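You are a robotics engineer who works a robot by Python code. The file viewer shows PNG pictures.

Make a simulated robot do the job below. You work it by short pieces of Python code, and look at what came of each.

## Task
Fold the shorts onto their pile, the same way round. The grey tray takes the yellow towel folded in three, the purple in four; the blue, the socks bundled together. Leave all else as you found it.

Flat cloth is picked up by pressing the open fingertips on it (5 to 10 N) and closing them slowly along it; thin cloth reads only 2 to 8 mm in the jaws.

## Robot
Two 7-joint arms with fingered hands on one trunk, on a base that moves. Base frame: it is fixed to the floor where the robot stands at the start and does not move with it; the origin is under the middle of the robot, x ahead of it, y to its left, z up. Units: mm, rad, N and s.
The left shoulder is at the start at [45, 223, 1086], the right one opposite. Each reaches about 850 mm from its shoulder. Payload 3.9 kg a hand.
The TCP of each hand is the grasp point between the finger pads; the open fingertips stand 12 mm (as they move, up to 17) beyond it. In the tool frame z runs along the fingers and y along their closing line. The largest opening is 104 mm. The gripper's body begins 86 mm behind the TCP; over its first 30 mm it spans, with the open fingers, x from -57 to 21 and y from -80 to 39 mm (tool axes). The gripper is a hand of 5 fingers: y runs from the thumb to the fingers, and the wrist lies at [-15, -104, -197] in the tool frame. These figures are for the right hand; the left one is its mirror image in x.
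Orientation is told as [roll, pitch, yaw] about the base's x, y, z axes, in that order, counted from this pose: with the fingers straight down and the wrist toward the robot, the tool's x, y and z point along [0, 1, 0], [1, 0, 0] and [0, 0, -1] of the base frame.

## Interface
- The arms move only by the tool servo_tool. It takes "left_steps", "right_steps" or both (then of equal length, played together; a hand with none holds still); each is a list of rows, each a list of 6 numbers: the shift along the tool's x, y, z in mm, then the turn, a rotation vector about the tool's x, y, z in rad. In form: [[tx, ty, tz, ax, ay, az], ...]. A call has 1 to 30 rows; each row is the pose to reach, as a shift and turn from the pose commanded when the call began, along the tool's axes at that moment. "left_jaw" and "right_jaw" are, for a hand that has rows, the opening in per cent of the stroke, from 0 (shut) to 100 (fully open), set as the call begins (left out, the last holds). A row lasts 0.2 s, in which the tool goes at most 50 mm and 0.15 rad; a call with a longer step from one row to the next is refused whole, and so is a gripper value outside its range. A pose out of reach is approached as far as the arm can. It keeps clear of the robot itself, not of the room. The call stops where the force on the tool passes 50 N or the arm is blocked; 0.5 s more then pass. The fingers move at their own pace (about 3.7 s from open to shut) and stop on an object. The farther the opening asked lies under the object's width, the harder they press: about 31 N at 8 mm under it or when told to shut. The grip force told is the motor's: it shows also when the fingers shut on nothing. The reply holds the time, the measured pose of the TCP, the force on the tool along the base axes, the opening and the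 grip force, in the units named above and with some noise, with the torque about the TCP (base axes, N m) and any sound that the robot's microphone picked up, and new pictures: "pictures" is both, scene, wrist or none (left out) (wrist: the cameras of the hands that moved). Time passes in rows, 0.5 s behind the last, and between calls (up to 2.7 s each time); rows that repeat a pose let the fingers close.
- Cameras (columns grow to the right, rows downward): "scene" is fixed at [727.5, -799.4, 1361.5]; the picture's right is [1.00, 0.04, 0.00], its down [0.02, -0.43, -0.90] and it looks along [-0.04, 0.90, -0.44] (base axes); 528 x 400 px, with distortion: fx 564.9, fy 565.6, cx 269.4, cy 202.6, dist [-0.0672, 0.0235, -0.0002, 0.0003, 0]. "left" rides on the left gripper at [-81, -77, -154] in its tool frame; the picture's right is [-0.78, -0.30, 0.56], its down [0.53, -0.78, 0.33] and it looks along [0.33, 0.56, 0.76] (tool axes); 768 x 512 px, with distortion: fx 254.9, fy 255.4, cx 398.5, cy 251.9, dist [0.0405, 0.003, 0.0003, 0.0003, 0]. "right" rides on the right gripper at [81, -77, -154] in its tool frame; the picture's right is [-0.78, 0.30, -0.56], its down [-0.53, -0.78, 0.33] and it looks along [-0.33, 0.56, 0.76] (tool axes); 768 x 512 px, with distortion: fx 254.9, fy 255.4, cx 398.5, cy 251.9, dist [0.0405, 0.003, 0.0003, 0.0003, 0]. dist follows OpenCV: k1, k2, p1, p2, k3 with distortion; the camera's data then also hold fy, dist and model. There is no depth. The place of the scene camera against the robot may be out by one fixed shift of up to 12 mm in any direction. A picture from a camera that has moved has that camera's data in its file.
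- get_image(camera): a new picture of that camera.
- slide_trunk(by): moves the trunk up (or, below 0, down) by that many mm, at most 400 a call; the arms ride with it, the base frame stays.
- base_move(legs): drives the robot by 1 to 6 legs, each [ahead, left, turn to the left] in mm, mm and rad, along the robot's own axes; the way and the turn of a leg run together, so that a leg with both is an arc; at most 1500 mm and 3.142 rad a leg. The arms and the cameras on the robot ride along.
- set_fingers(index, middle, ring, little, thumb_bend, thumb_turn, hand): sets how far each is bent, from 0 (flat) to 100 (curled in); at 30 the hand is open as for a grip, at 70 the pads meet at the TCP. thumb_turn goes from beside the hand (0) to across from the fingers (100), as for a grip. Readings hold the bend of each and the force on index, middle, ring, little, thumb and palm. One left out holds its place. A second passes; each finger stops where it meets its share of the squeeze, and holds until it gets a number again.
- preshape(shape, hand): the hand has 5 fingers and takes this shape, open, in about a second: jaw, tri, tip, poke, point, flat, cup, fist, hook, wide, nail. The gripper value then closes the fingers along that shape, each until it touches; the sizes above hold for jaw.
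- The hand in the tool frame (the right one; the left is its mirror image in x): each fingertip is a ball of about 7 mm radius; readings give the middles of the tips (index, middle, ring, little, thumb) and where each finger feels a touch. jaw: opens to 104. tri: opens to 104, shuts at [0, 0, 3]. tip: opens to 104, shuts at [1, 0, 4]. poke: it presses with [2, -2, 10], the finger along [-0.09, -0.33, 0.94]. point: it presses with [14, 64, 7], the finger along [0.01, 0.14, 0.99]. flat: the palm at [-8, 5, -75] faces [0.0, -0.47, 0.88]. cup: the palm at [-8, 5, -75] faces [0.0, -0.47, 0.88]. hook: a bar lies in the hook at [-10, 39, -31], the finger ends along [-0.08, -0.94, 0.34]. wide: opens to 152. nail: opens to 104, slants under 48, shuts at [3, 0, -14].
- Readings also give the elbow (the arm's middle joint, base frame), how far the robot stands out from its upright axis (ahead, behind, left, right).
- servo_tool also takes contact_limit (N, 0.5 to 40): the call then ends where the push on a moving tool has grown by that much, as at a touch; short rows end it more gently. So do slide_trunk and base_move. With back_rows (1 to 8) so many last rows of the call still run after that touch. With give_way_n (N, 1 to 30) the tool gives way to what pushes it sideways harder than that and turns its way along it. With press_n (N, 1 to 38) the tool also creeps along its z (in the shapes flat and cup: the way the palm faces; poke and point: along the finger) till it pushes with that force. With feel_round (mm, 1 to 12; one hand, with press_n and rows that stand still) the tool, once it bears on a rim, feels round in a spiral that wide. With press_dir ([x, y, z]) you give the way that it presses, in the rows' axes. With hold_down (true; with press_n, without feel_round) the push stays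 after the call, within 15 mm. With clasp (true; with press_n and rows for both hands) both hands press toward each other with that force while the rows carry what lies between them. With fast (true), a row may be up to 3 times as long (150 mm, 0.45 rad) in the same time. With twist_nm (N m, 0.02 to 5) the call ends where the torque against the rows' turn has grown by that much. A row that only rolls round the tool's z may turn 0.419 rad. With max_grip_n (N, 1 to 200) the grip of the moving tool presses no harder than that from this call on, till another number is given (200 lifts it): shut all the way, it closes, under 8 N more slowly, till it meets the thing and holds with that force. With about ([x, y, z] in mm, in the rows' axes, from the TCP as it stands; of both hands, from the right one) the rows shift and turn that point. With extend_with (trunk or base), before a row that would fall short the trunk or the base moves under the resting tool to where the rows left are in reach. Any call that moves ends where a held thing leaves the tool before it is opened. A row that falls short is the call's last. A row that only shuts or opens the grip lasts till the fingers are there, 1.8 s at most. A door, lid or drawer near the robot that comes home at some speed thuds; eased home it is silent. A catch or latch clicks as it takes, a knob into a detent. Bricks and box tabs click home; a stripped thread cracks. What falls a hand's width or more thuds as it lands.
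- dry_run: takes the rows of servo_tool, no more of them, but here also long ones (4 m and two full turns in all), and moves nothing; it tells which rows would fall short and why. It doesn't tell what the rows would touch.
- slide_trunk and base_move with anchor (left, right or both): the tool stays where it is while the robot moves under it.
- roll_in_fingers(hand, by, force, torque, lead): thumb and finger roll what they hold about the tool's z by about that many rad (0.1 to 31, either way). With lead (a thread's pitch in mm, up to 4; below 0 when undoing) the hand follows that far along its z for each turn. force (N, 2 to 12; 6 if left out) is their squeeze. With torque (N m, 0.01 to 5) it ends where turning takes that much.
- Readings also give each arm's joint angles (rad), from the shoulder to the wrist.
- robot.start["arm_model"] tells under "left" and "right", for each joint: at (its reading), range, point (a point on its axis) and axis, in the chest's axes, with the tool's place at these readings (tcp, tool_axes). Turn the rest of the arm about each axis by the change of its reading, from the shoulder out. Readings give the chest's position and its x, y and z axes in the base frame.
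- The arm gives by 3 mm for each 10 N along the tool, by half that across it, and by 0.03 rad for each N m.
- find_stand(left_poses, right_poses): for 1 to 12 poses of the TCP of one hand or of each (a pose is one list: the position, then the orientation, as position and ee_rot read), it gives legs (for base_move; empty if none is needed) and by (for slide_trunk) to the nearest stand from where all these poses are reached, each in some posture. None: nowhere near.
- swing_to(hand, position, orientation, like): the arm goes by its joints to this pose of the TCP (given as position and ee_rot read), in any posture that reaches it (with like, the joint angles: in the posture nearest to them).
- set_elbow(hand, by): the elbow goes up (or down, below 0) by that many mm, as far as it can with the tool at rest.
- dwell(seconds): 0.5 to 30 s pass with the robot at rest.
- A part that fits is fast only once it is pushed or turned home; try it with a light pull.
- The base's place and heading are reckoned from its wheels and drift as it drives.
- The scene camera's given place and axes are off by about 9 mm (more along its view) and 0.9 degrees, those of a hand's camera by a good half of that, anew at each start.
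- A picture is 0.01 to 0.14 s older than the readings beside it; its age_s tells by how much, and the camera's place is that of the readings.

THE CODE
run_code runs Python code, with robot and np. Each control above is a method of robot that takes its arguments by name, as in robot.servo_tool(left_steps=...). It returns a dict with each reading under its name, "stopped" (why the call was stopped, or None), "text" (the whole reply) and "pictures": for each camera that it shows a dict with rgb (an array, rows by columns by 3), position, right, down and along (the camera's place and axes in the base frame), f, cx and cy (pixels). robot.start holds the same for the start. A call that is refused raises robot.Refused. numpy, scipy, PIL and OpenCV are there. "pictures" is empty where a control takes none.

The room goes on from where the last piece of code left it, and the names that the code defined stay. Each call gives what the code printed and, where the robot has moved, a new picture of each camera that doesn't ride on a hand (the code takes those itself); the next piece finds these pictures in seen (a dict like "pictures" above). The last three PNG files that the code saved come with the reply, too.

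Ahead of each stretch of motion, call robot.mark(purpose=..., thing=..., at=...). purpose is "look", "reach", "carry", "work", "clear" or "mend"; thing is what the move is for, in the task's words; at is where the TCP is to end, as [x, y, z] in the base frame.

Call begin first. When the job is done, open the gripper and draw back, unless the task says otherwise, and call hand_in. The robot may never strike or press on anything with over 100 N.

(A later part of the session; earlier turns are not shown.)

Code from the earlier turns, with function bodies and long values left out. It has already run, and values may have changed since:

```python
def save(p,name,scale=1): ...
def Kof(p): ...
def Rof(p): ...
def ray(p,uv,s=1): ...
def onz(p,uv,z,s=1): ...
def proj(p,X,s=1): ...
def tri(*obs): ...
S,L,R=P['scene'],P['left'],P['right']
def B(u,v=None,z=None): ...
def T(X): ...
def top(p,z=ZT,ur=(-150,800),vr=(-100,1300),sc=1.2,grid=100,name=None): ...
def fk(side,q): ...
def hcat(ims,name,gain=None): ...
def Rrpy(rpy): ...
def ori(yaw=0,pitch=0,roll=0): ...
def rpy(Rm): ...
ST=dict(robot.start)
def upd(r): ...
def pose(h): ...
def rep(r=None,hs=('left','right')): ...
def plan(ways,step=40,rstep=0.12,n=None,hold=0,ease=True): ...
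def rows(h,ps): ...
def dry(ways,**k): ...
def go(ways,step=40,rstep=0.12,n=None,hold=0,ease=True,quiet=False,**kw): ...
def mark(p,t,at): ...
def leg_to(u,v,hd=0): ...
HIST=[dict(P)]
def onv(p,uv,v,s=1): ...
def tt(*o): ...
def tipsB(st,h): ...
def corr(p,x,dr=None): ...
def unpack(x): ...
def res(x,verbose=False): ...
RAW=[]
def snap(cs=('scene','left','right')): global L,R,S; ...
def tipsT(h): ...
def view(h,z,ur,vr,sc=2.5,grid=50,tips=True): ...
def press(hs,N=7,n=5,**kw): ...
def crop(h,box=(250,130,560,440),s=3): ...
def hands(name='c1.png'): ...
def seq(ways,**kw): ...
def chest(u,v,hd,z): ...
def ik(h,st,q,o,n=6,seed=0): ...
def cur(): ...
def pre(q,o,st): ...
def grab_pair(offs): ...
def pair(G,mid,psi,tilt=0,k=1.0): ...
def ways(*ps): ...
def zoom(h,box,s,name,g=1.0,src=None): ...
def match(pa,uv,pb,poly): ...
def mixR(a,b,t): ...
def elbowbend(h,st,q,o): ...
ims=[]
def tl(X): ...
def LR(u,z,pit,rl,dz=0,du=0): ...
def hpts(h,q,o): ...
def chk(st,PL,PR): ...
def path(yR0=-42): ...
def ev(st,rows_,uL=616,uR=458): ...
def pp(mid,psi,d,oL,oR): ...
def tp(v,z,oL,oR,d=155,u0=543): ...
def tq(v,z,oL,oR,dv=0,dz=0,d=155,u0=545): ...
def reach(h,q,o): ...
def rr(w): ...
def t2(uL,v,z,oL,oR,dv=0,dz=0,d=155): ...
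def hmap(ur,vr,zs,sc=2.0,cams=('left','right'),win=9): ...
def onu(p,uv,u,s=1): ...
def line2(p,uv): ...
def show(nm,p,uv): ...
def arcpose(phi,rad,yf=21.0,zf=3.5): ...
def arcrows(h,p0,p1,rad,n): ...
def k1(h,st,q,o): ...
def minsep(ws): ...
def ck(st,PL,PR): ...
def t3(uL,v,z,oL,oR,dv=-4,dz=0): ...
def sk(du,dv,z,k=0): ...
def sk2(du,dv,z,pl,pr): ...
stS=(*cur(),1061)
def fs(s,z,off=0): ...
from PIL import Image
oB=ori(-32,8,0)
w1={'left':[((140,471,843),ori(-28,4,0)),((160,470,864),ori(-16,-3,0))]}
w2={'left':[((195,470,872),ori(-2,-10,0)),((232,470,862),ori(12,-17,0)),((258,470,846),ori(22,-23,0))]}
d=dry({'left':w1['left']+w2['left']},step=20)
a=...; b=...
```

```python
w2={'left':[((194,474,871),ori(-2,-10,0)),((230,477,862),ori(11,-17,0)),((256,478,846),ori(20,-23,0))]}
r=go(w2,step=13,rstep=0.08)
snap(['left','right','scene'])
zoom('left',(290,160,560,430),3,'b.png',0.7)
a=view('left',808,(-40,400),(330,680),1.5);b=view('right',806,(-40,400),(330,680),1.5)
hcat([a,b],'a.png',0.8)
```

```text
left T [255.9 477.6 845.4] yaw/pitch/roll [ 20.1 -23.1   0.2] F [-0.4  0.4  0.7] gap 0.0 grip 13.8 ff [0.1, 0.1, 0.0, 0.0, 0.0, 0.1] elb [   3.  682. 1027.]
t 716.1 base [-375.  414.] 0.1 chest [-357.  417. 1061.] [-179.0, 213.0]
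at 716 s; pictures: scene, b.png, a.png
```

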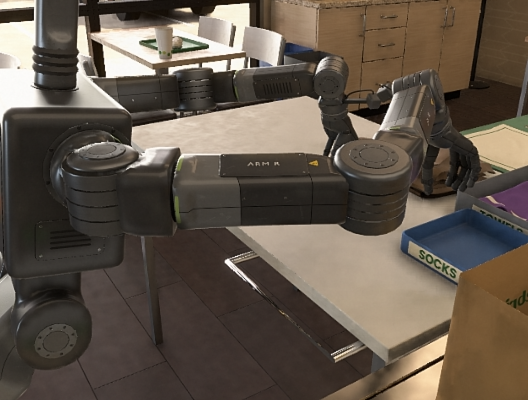

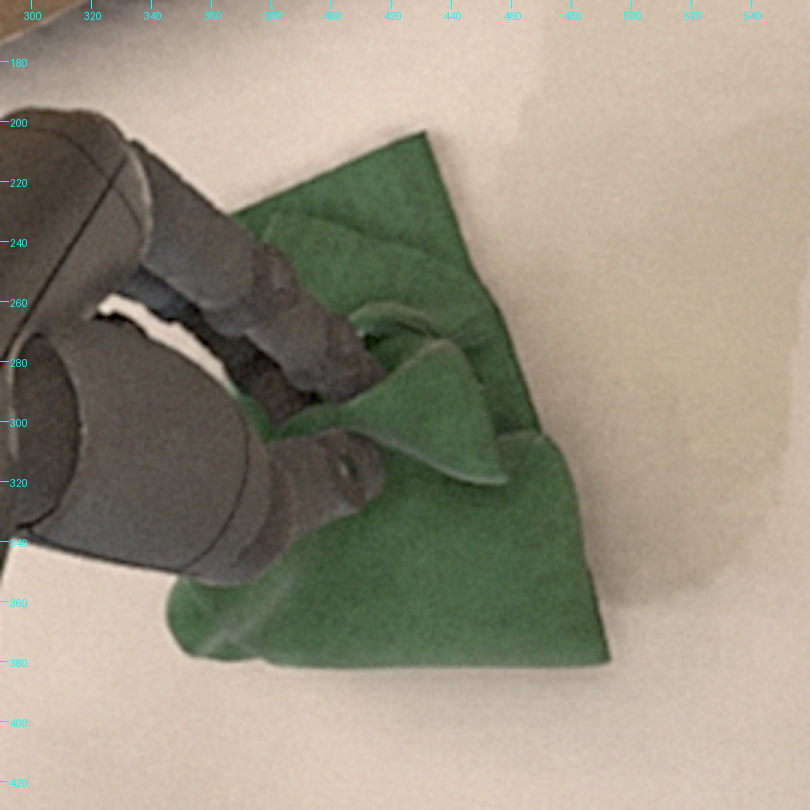

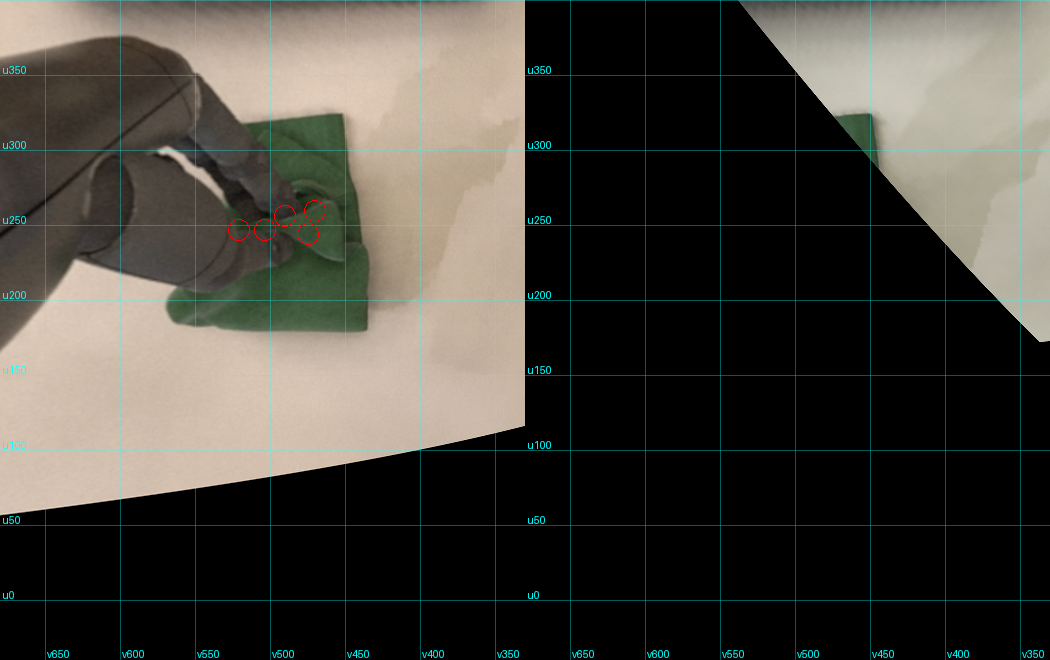

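```python
w2={'left':[((272,480,852),ori(20,-23,0)),((290,483,846),ori(20,-24,0))]}
d=dry(w2,step=10)
print(rr({'left':w2['left'][-1],'right':(tuple(T(pose('right')[0])),pose('right')[1])}))
if 'every row' in d['text']:
    mark('work','socks',(290,483,846))
    r=go(w2,step=10,rstep=0.08)
    snap(['left','right','scene'])
    zoom('left',(290,160,560,430),3,'b.png',0.7)
    a=view('left',808,(-40,400),(330,680),1.5);b=view('right',806,(-40,400),(330,680),1.5)
    hcat([a,b],'a.png',0.8)
```

```text
6 rows: every row is in reach
(609, 533, 126, ('cam', 'cam'))
left T [290.7 483.6 846.4] yaw/pitch/roll [ 19.9 -23.8   0.1] F [-0.7  0.2  1. ] gap 0.0 grip 14.4 ff [0.0, 0.0, 0.0, 0.0, 0.0, 0.1] elb [   6.  643. 1039.]
t 718.2 base [-375.  414.] 0.1 chest [-357.  417. 1061.] [-179.0, 213.0]
at 718 s; pictures: scene, b.png, a.png
```

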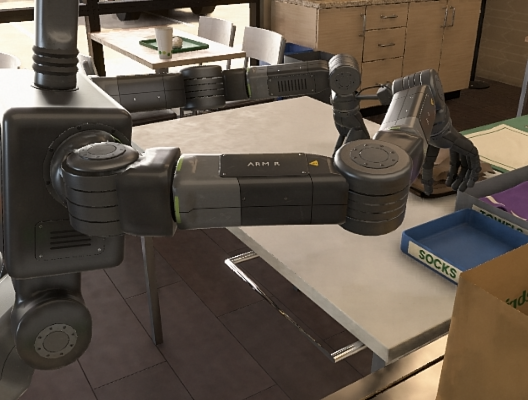

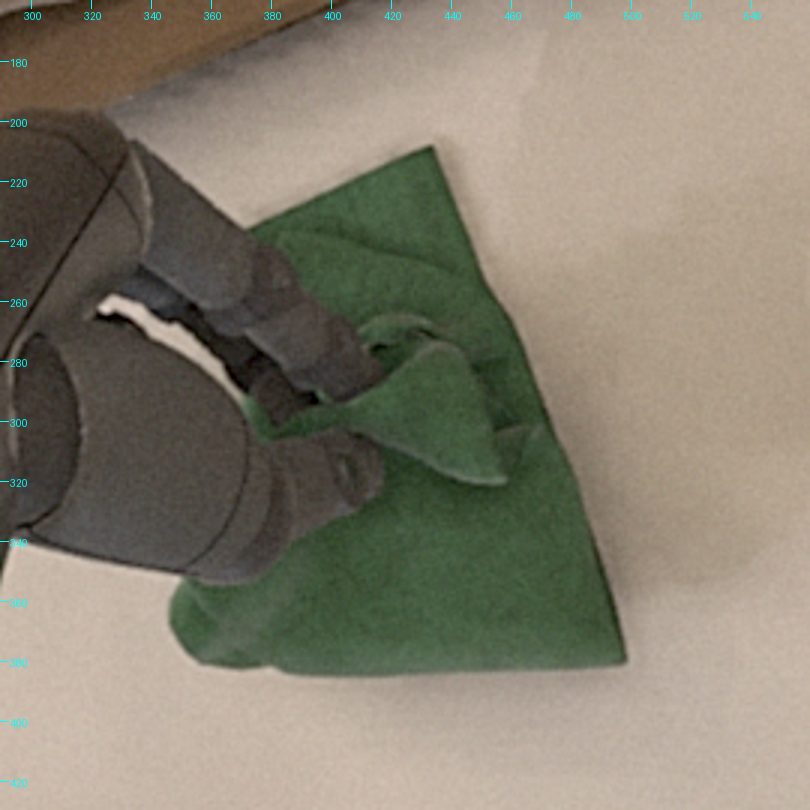

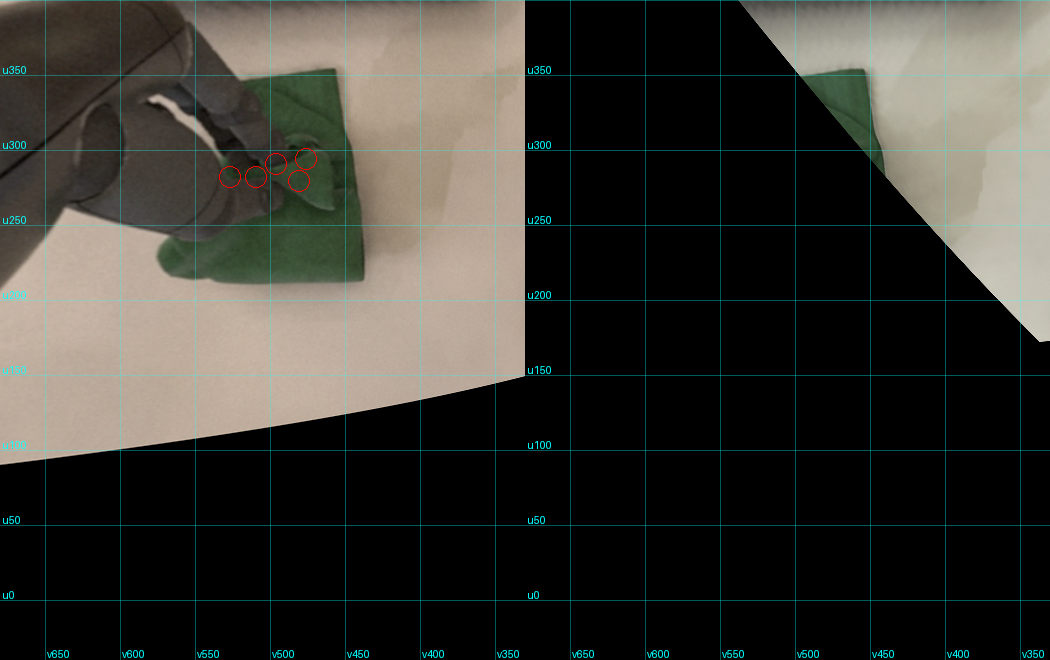

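```python
mark('clear','socks',(240,540,900))
r=seq({'left':[((291,483,846),ori(20,-24,0),2),((293,484,856),ori(20,-22,0),3),((286,492,882),ori(14,-14,0),3),((240,540,902),ori(-4,-6,0),4)]},left_jaw=42)
snap(['left','right','scene'])
zoom('left',(330,110,620,400),3,'b.png',0.7)
a=view('left',815,(100,420),(380,680),2);b=view('right',806,(100,420),(380,680),2)
hcat([a,b],'a.png',0.8)
```

```text
left T [239.2 539.7 902.4] yaw/pitch/roll [-4.  -6.1 -0.2] F [0.  0.  0.1] gap 42.8 grip 0.0 ff [0.0, 0.0, 0.0, 0.0, 0.0, 0.0] elb [ -30.  791. 1038.]
t 721.8 base [-375.  414.] 0.1 chest [-357.  417. 1060.] [-179.0, 213.0]
at 722 s; pictures: scene, b.png, a.png
```

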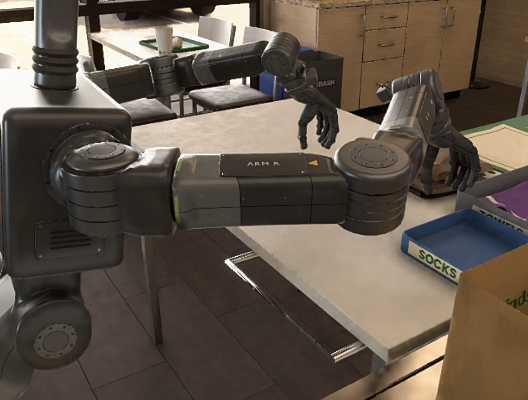

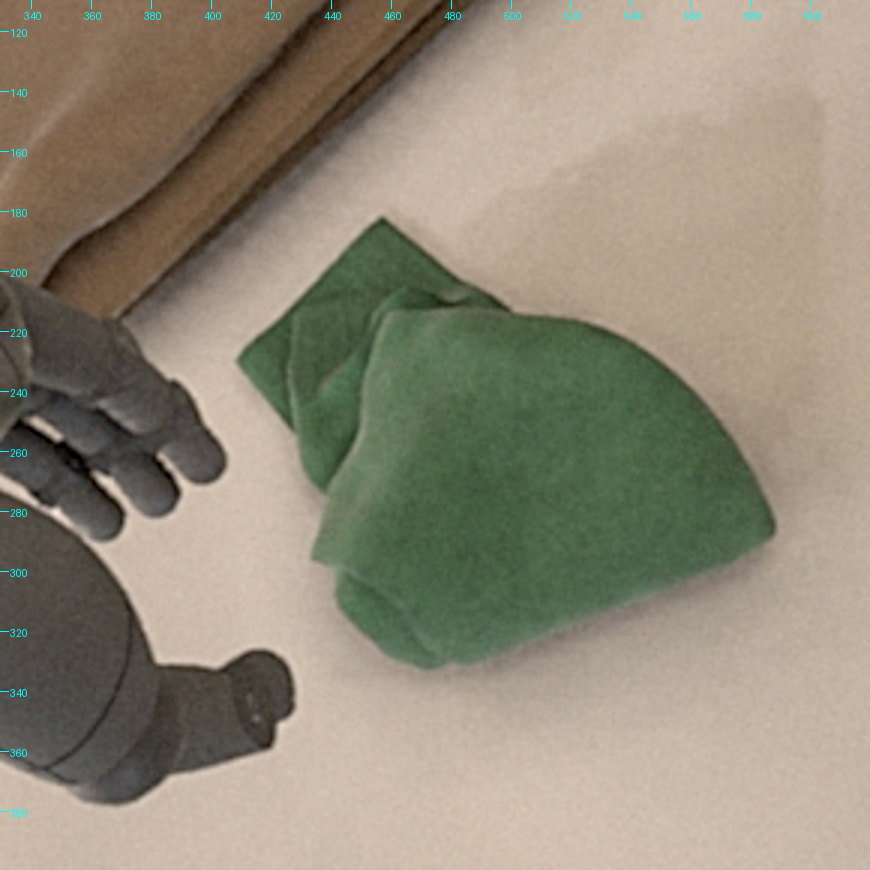

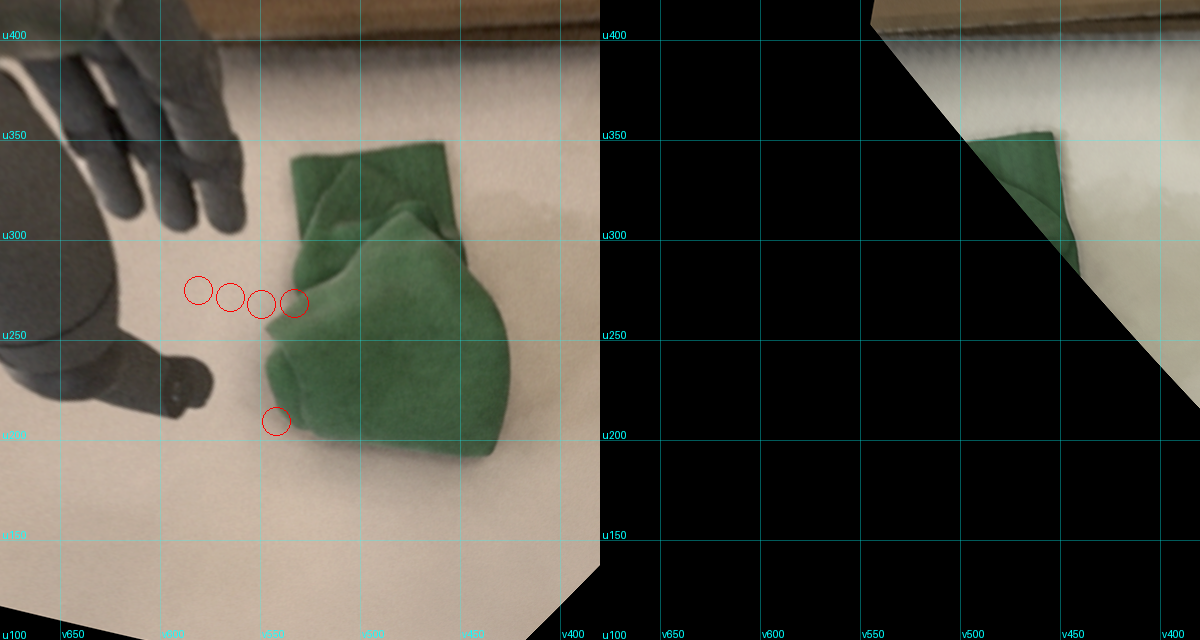

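```python
wa={'left':((170,660,920),ori(-8,0,0)),'right':((282,330,905),ori(0,0,0))}
wb={'left':((90,770,930),ori(-12,0,0)),'right':((265,460,892),ori(0,0,0))}
wc={'left':((70,790,932),ori(-12,0,0)),'right':((263,496,868),ori(0,0,0))}
w1=ways(wa,wb,wc)
print(minsep([wa,wb,wc]))
d=dry(w1,step=35)
print(k1('right',stS,(263,497,812),ori(0,0,0)))
if 'every row' in d['text']:
    mark('reach','socks',(263,496,812))
    r=upd(robot.preshape(shape='wide',hand='right'))
    print(ST['right_fingertips'],ST['right_finger_gap'])
    r=go(w1,step=35,right_jaw=95,max_grip_n=14)
    print(ST['right_fingertips'],ST['right_finger_gap'],ST['right_shape'])
    snap(['left','right','scene'])
    Image.fromarray(R['rgb']).save('r.png')
    a=view('left',812,(100,420),(380,680),2);b=view('right',812,(100,420),(380,680),2)
    hcat([a,b],'a.png',0.8)
    print(tipsT('right'))
```

```text
(172, 481, 556)
12 rows: every row is in reach
(563, 0.0, 0.37, 2)
[[6.0, 82.1, -14.0], [-11.0, 79.7, -10.9], [-28.0, 81.6, -15.1], [-45.3, 71.6, -31.4], [-1.1, -83.1, -13.7]] 150.5
left T [ 70.2 790.4 932.1] yaw/pitch/roll [-11.9  -0.    0. ] F [0.3 0.  0.2] gap 42.8 grip 0.0 ff [0.1, 0.0, 0.0, 0.0, 0.1, 0.0] elb [-287.  967. 1056.]
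right T [263.9 496.2 866.9] yaw/pitch/roll [ 0.1  0.2 -0.2] F [-0.7 -0.6  0.1] gap 144.0 grip 0.1 ff [0.1, 0.0, 0.0, 0.1, 0.0, 0.1] elb [   8.  216. 1052.]
t 726.5 base [-375.  414.] 0.1 chest [-358.  420. 1060.] [-179.0, 213.0]
[[5.8, 78.5, -10.5], [-10.8, 79.5, -10.4], [-27.9, 80.0, -14.5], [-44.9, 74.9, -33.9], [0.4, -80.3, -11.3]] 144.0 wide
[[342.367 502.08  877.691]
 [343.384 485.481 877.661]
 [343.884 468.398 881.831]
 [338.724 451.471 901.279]
 [183.571 496.525 877.877]]
at 727 s; pictures: scene, r.png, a.png
```

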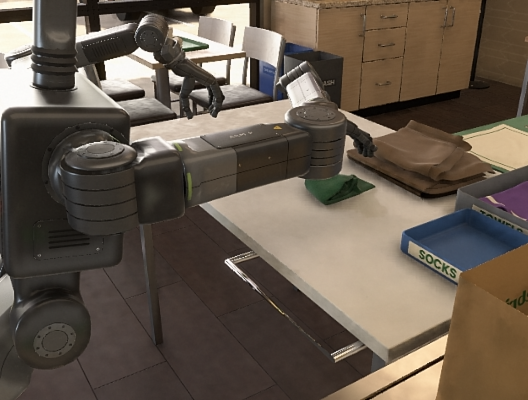

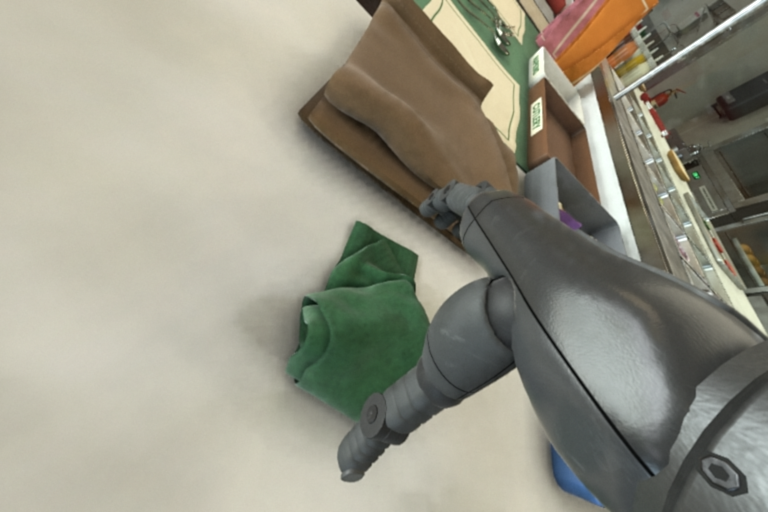

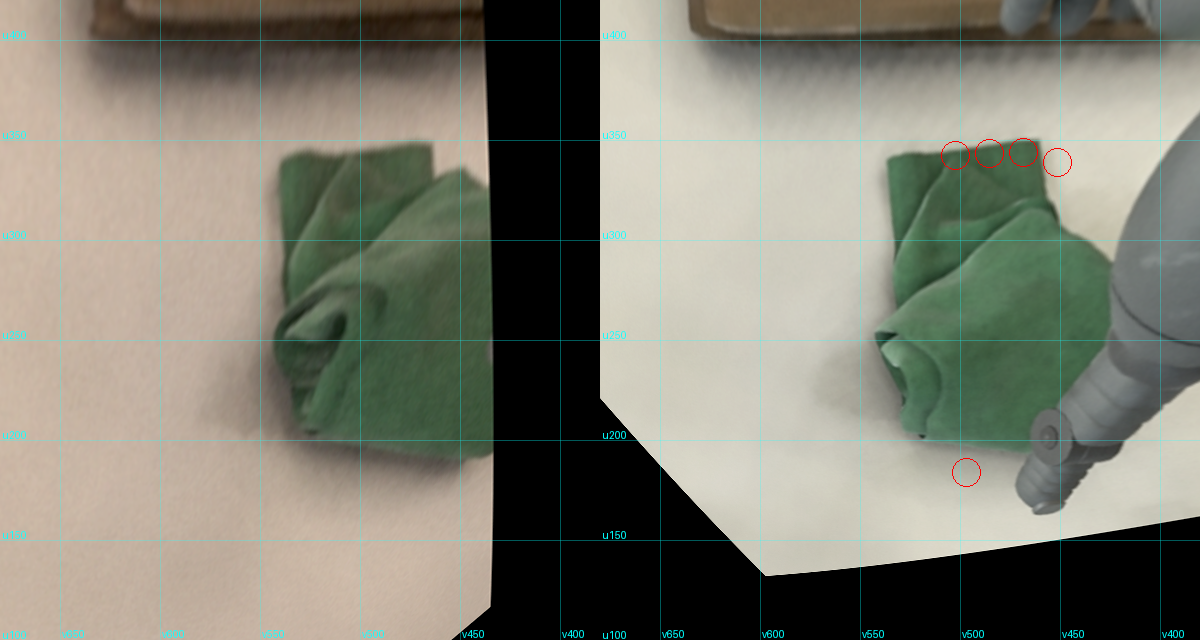

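```python
r=go({'right':[((261,493,830),ori(0,0,0)),((260,492,809),ori(0,0,0))]},step=20)
r=press(['right'],5,7)
print(tipsT('right'))
snap(['left','right','scene'])
a=zoom('right',(240,170,500,500),3,None,0.8);b=zoom('scene',(280,130,420,230),6,None,0.7)
hcat([a,b],'b.png')
```

```text
right T [259.2 491.8 809.1] yaw/pitch/roll [ 0.1 -0.3 -0. ] F [-0.7 -0.5  0. ] gap 144.0 grip 0.1 ff [0.0, 0.0, 0.1, 0.0, 0.0, 0.1] elb [   6.  210. 1018.]
t 727.9 base [-375.  414.] 0.1 chest [-358.  420. 1060.] [-179.0, 213.0]
right T [259.5 492.3 798.6] yaw/pitch/roll [0.1 0.1 0. ] F [-1.2 -1.   3.5] gap 144.4 grip 0.0 ff [0.0, 0.1, 0.1, 0.0, 0.0, 0.1] elb [   5.  211. 1012.]
t 729.7 base [-375.  414.] 0.1 chest [-359.  420. 1060.] [-179.0, 213.0]
[[337.984 498.16  809.257]
 [339.001 481.361 808.859]
 [339.509 464.461 813.26 ]
 [334.388 447.456 832.65 ]
 [179.188 492.601 809.739]]
at 730 s; pictures: scene, b.png
```

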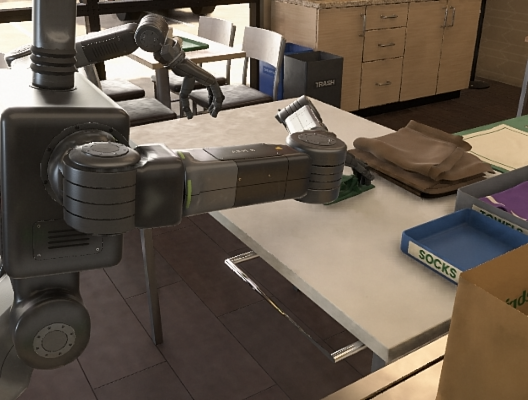

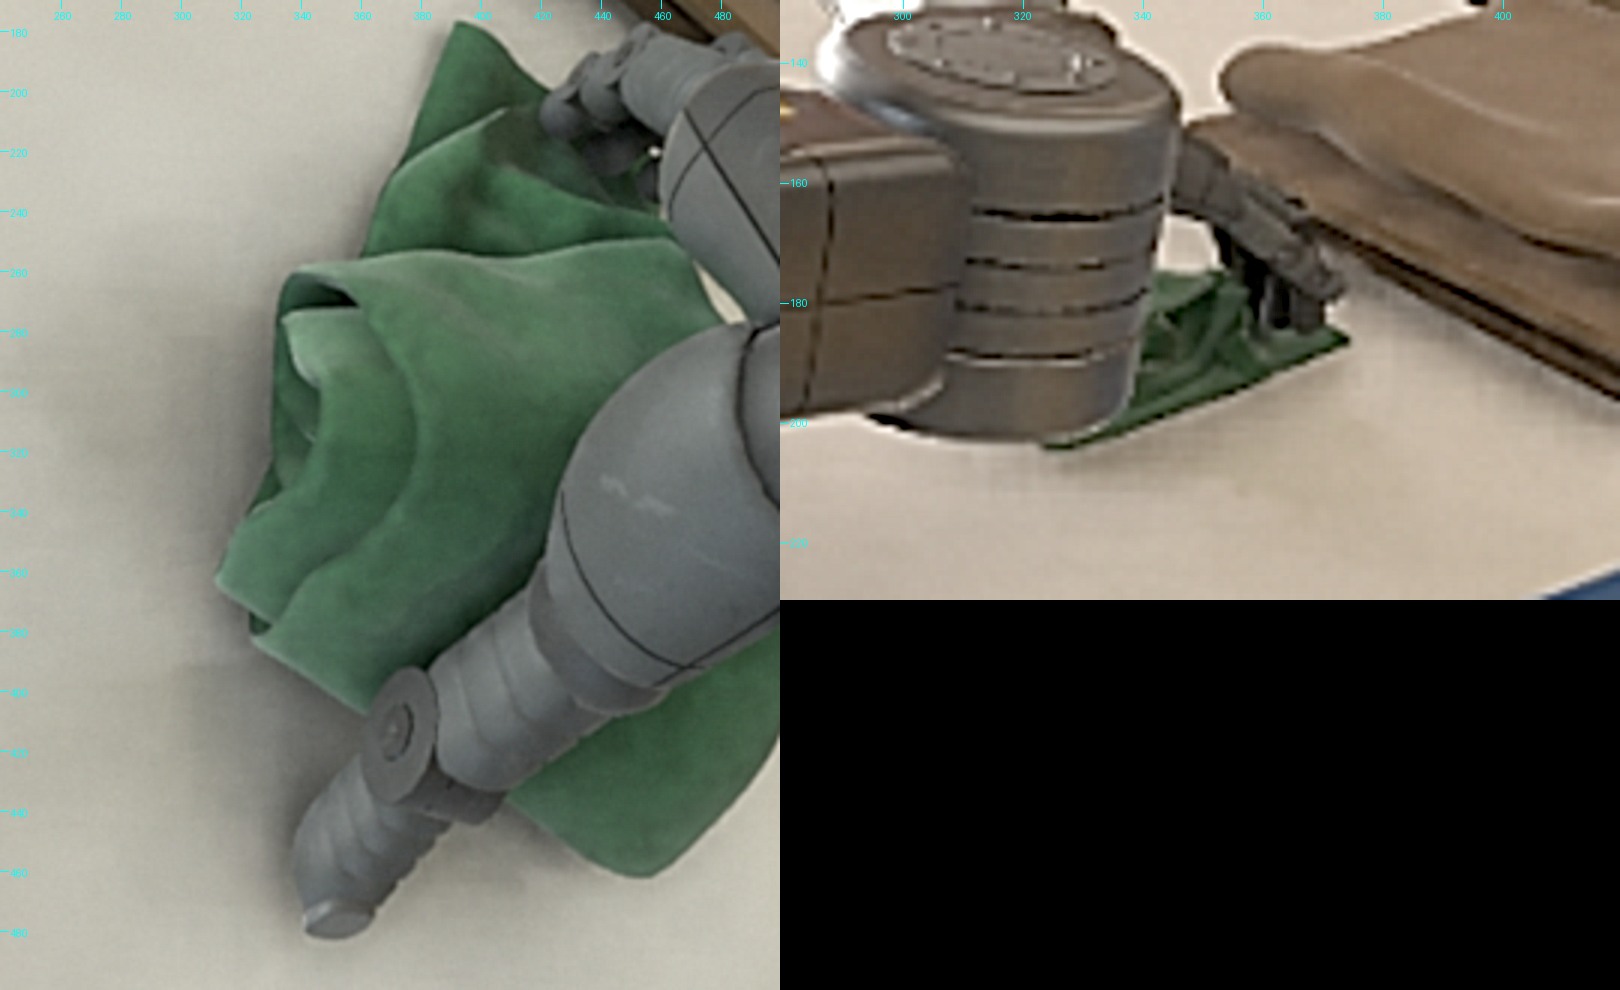

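```python
mark('work','socks',(260,492,813))
st=[[0,0,-min(6,1.2*i),0,0,0] for i in range(0,8)]
r=upd(robot.servo_tool(right_steps=st,right_jaw=45,press_n=6,max_grip_n=14));rep(r,('right',));print(r['stopped'])
print(tipsT('right'))
snap(['left','right','scene'])
a=zoom('right',(240,170,500,500),3,None,0.8);b=zoom('scene',(280,130,420,230),6,None,0.7)
hcat([a,b],'b.png')
Image.fromarray(L['rgb']).save('l.png')
```

```text
right T [259.5 492.1 813.5] yaw/pitch/roll [0.1 0.1 0. ] F [ 0.3 -1.   4.6] gap 43.6 grip 1.3 ff [0.0, 0.0, 0.0, 0.1, 0.0, 0.1] elb [   6.  210. 1019.]
t 733.7 base [-375.  414.] 0.1 chest [-359.  420. 1060.] [-179.0, 213.0]
None
[[286.136 498.569 810.053]
 [288.454 480.371 810.358]
 [281.865 463.364 813.345]
 [284.555 449.267 825.05 ]
 [230.642 491.913 810.542]]
at 735 s; pictures: scene, b.png, l.png
```

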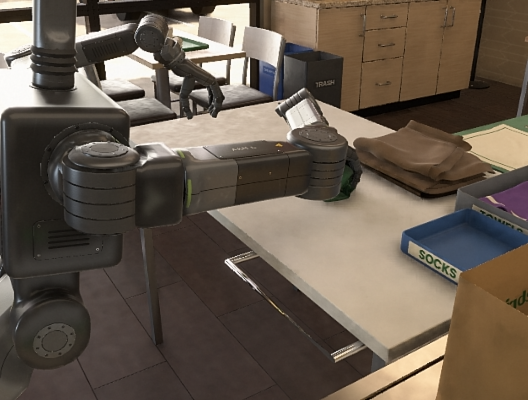

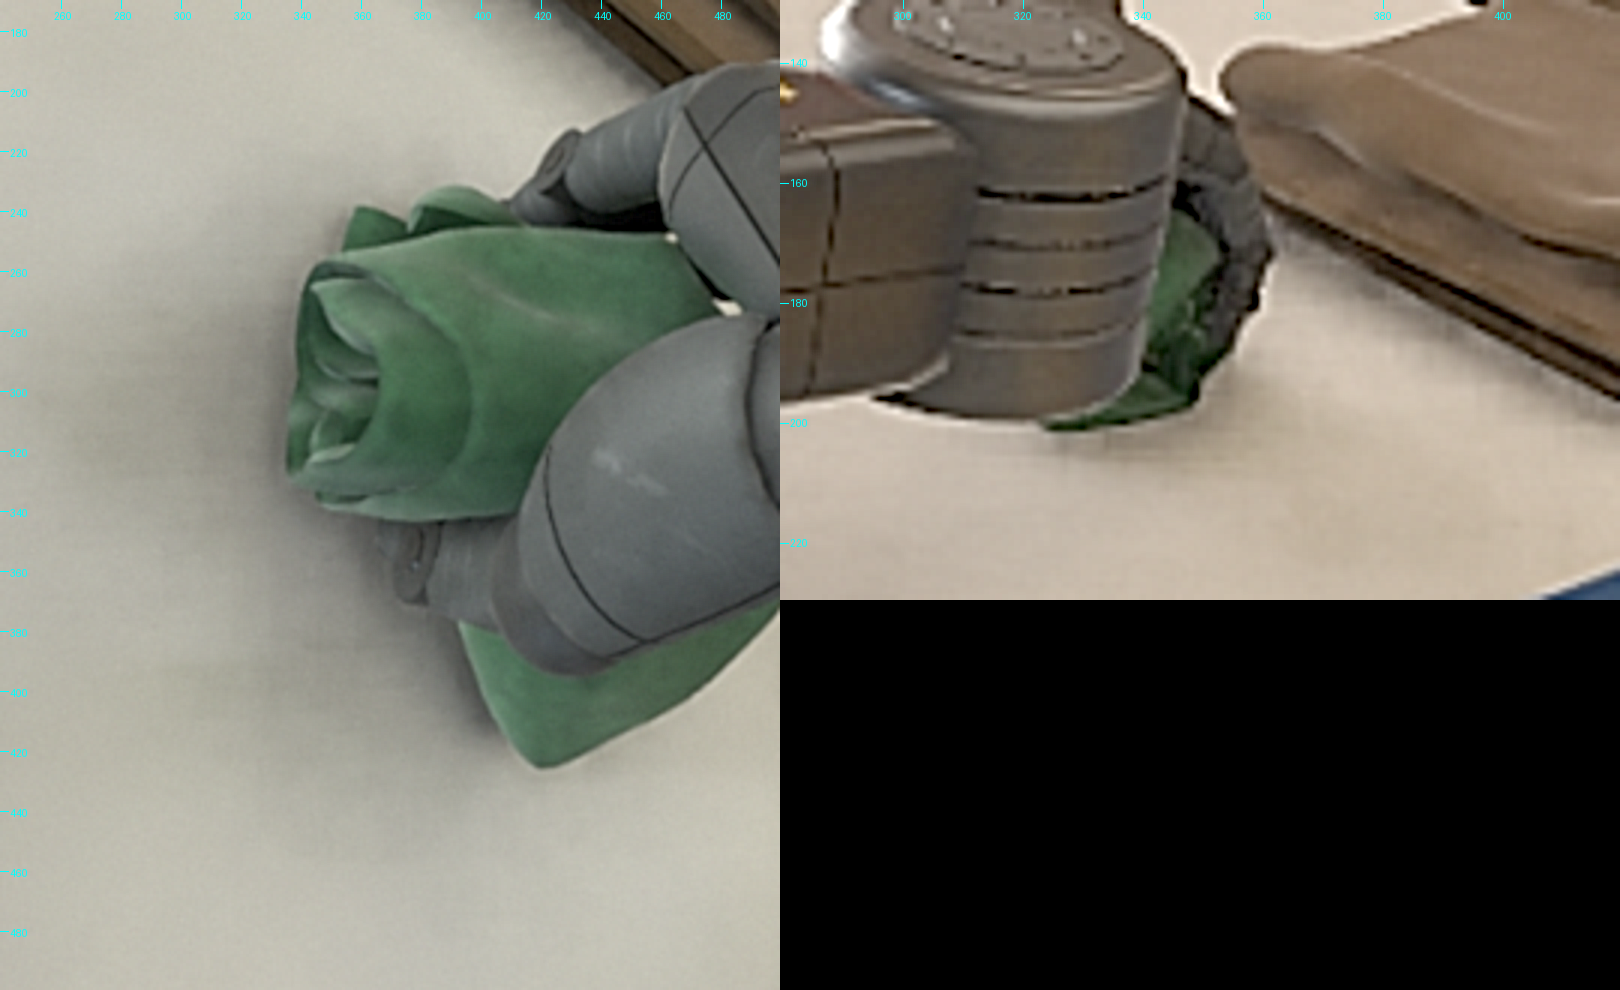

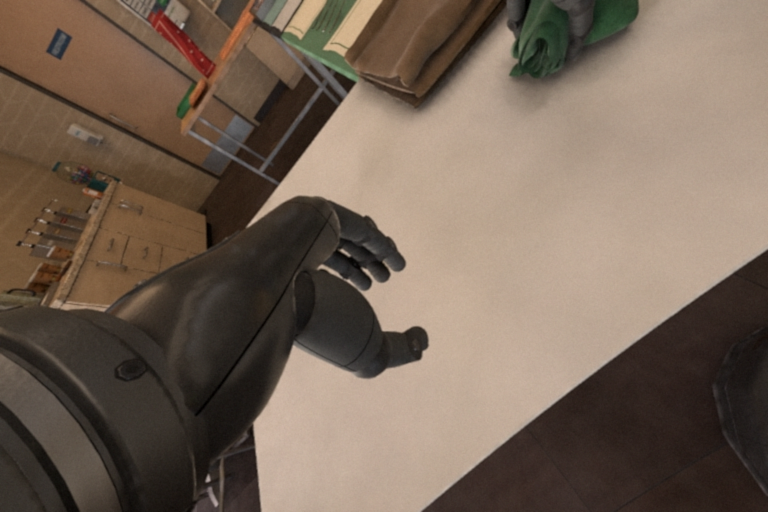

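```python
r=press(['right'],5,8,right_jaw=0,max_grip_n=12)
print(tipsT('right'))
snap(['left','right','scene'])
a=zoom('right',(240,170,500,500),3,None,0.8);b=zoom('left',(480,0,660,110),5,None,0.7)
hcat([a,b],'b.png')
c=view('scene',845,(150,460),(-20,290),2.5)
c.save('a.png')
```

```text
right T [259.3 491.8 813.1] yaw/pitch/roll [ 0.1 -0.   0. ] F [ 0.7 -0.6  5.3] gap 19.4 grip 11.6 ff [0.1, 0.0, 0.0, 0.0, 0.1, 0.0] elb [   7.  210. 1018.]
t 739.9 base [-375.  414.] 0.1 chest [-359.  420. 1060.] [-179.0, 213.0]
[[274.102 497.228 810.1  ]
 [274.319 480.429 810.6  ]
 [272.335 463.827 812.5  ]
 [273.05  449.427 824.8  ]
 [248.006 492.602 812.1  ]]
at 740 s; pictures: scene, b.png, a.png
```

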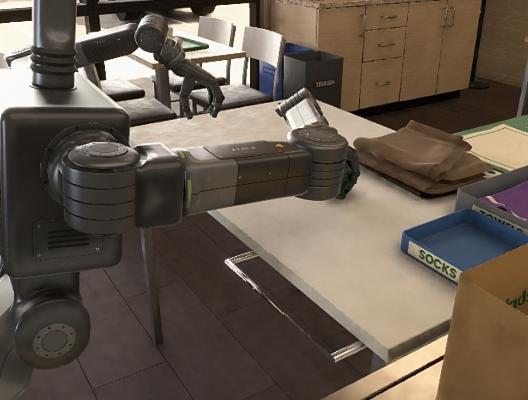

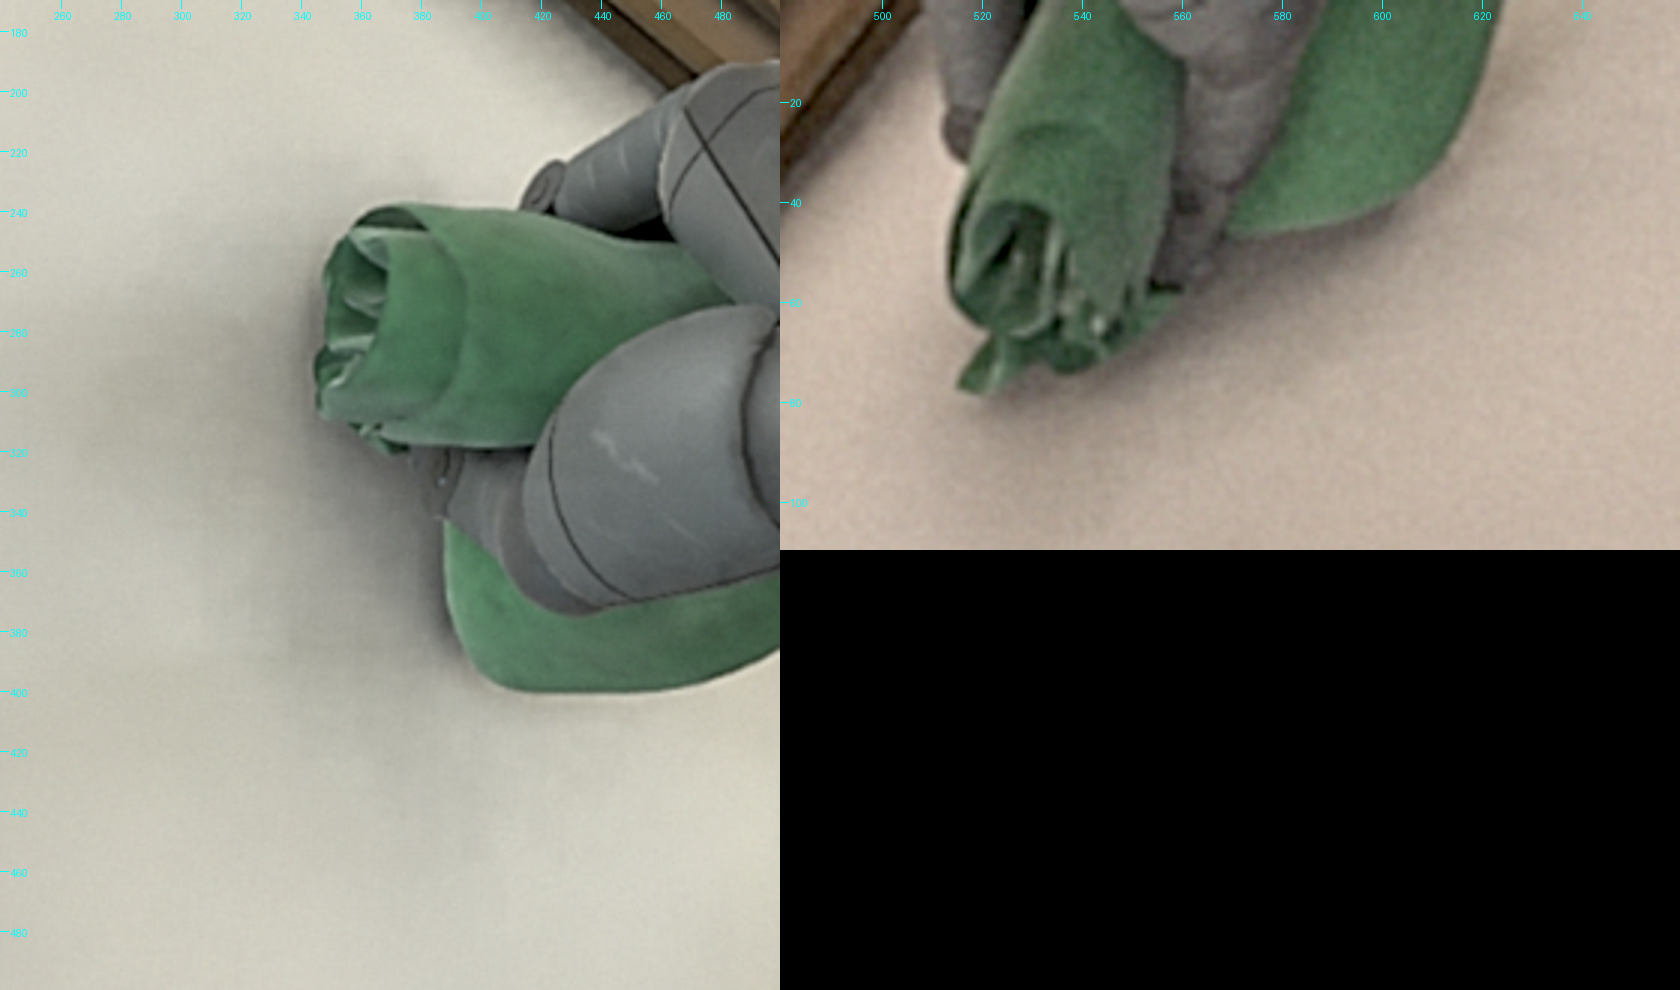

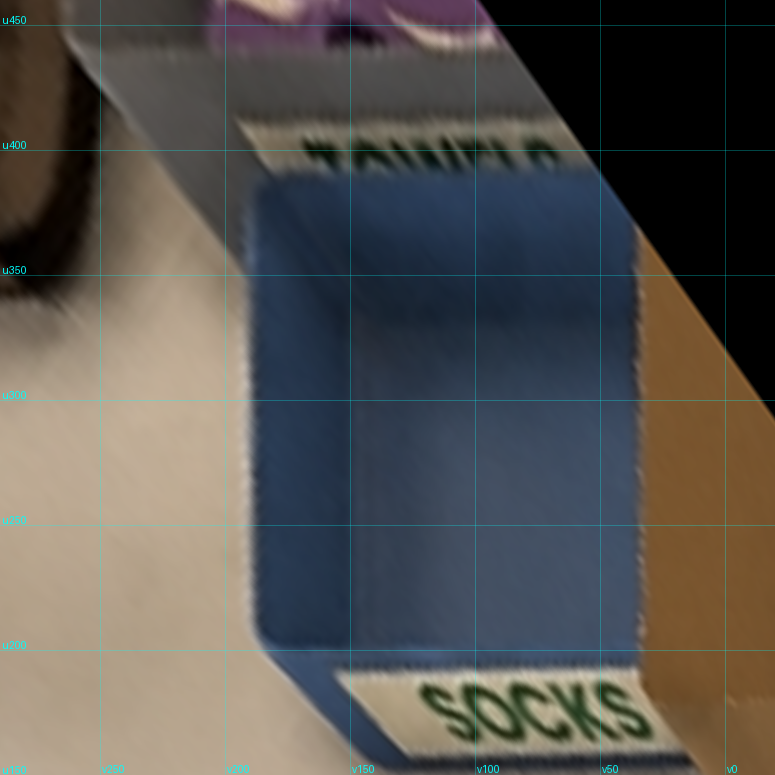

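```python
print(len(HIST))
idx=[(i,np.round(T(RAW[i][1]['right_position'])),np.round(T(RAW[i][1]['left_position']))) for i in range(len(HIST)-22,len(HIST))]
for x in idx: print(x)
iA=[i for i,a,b in idx if abs(a[1]-284)<3][-1];iB=[i for i,a,b in idx if abs(a[1]-228)<3][-1];iL=[i for i,a,b in idx if abs(b[1]-555)<2 and abs(b[0]-58)<2][-1]
ims=[top(HIST[iA]['right'],z=845,ur=(150,460),vr=(-20,290),sc=2,grid=50),top(HIST[iB]['right'],z=845,ur=(150,460),vr=(-20,290),sc=2,grid=50),top(HIST[iL]['left'],z=845,ur=(150,460),vr=(-20,290),sc=2,grid=50)]
hcat(ims,'a.png',0.8)
```

```text
171
Traceback (most recent call last):
  File "code245", line 2, in <module>
    idx=[(i,np.round(T(RAW[i][1]['right_position'])),np.round(T(RAW[i][1]['left_position']))) for i in range(len(HIST)-22,len(HIST))]
                       ~~~^^^
IndexError: list index out of range
at 740 s; pictures: none, as the robot has not moved
```

```python
idx=[(i,np.round(T(RAW[i][1]['right_position'])),np.round(T(RAW[i][1]['left_position']))) for i in range(-20,0)]
iA=[i for i,a,b in idx if abs(a[1]-284)<3][-1];iB=[i for i,a,b in idx if abs(a[1]-228)<3][-1];iL=[i for i,a,b in idx if abs(b[1]-555)<2 and abs(b[0]-58)<2][-1]
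print(iA,iB,iL)
ims=[top(HIST[iA]['right'],z=845,ur=(150,460),vr=(-20,290),sc=2,grid=50),top(HIST[iB]['right'],z=845,ur=(150,460),vr=(-20,290),sc=2,grid=50),top(HIST[iL]['left'],z=845,ur=(150,460),vr=(-20,290),sc=2,grid=50)]
hcat(ims,'a.png',0.8)
```

```text
-11 -5 -20
at 740 s; pictures: a.png
```

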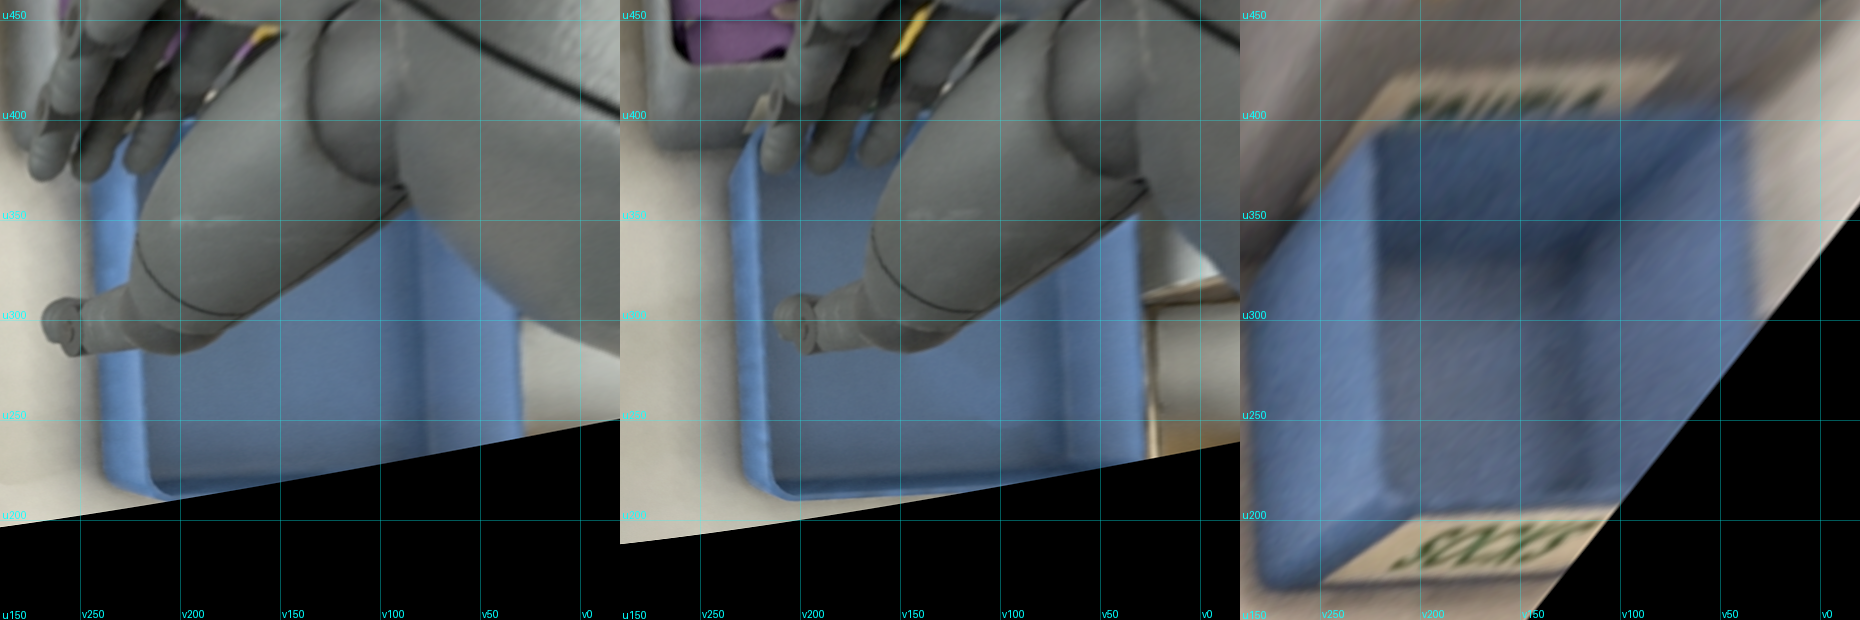

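```python
w1={'right':[((260,490,848),ori(0,0,0)),((266,445,880),ori(0,0,0)),((290,270,890),ori(-3,-5,0)),((301,160,886),ori(-5,-10,0)),((302,138,872),ori(-5,-12,0))]}
d=dry(w1,step=30)
print(k1('right',stS,(302,137,820),ori(-5,-12,0)))
if 'every row' in d['text']:
    mark('carry','socks',(302,137,820))
    r=go(w1,step=28)
    snap(['left','right','scene'])
    Image.fromarray(R['rgb']).save('r.png')
    Image.fromarray(S['rgb']).resize((1056,800),Image.LANCZOS).save('s.png')
    view('right',845,(150,460),(-20,290),2.5).save('a.png')
```

```text
16 rows: every row is in reach
(565, 0.0, 0.58, 6)
right T [300.4 137.7 869.5] yaw/pitch/roll [ -5.2 -12.1   0. ] F [-0.5 -0.6 -0.2] gap 14.8 grip 11.3 ff [0.1, 0.0, 0.0, 0.0, 0.1, 0.1] elb [ -43.   18. 1044.]
t 744.3 base [-375.  414.] 0.1 chest [-358.  418. 1061.] [-179.0, 213.0]
at 744 s; pictures: scene, r.png, s.png, a.png
```

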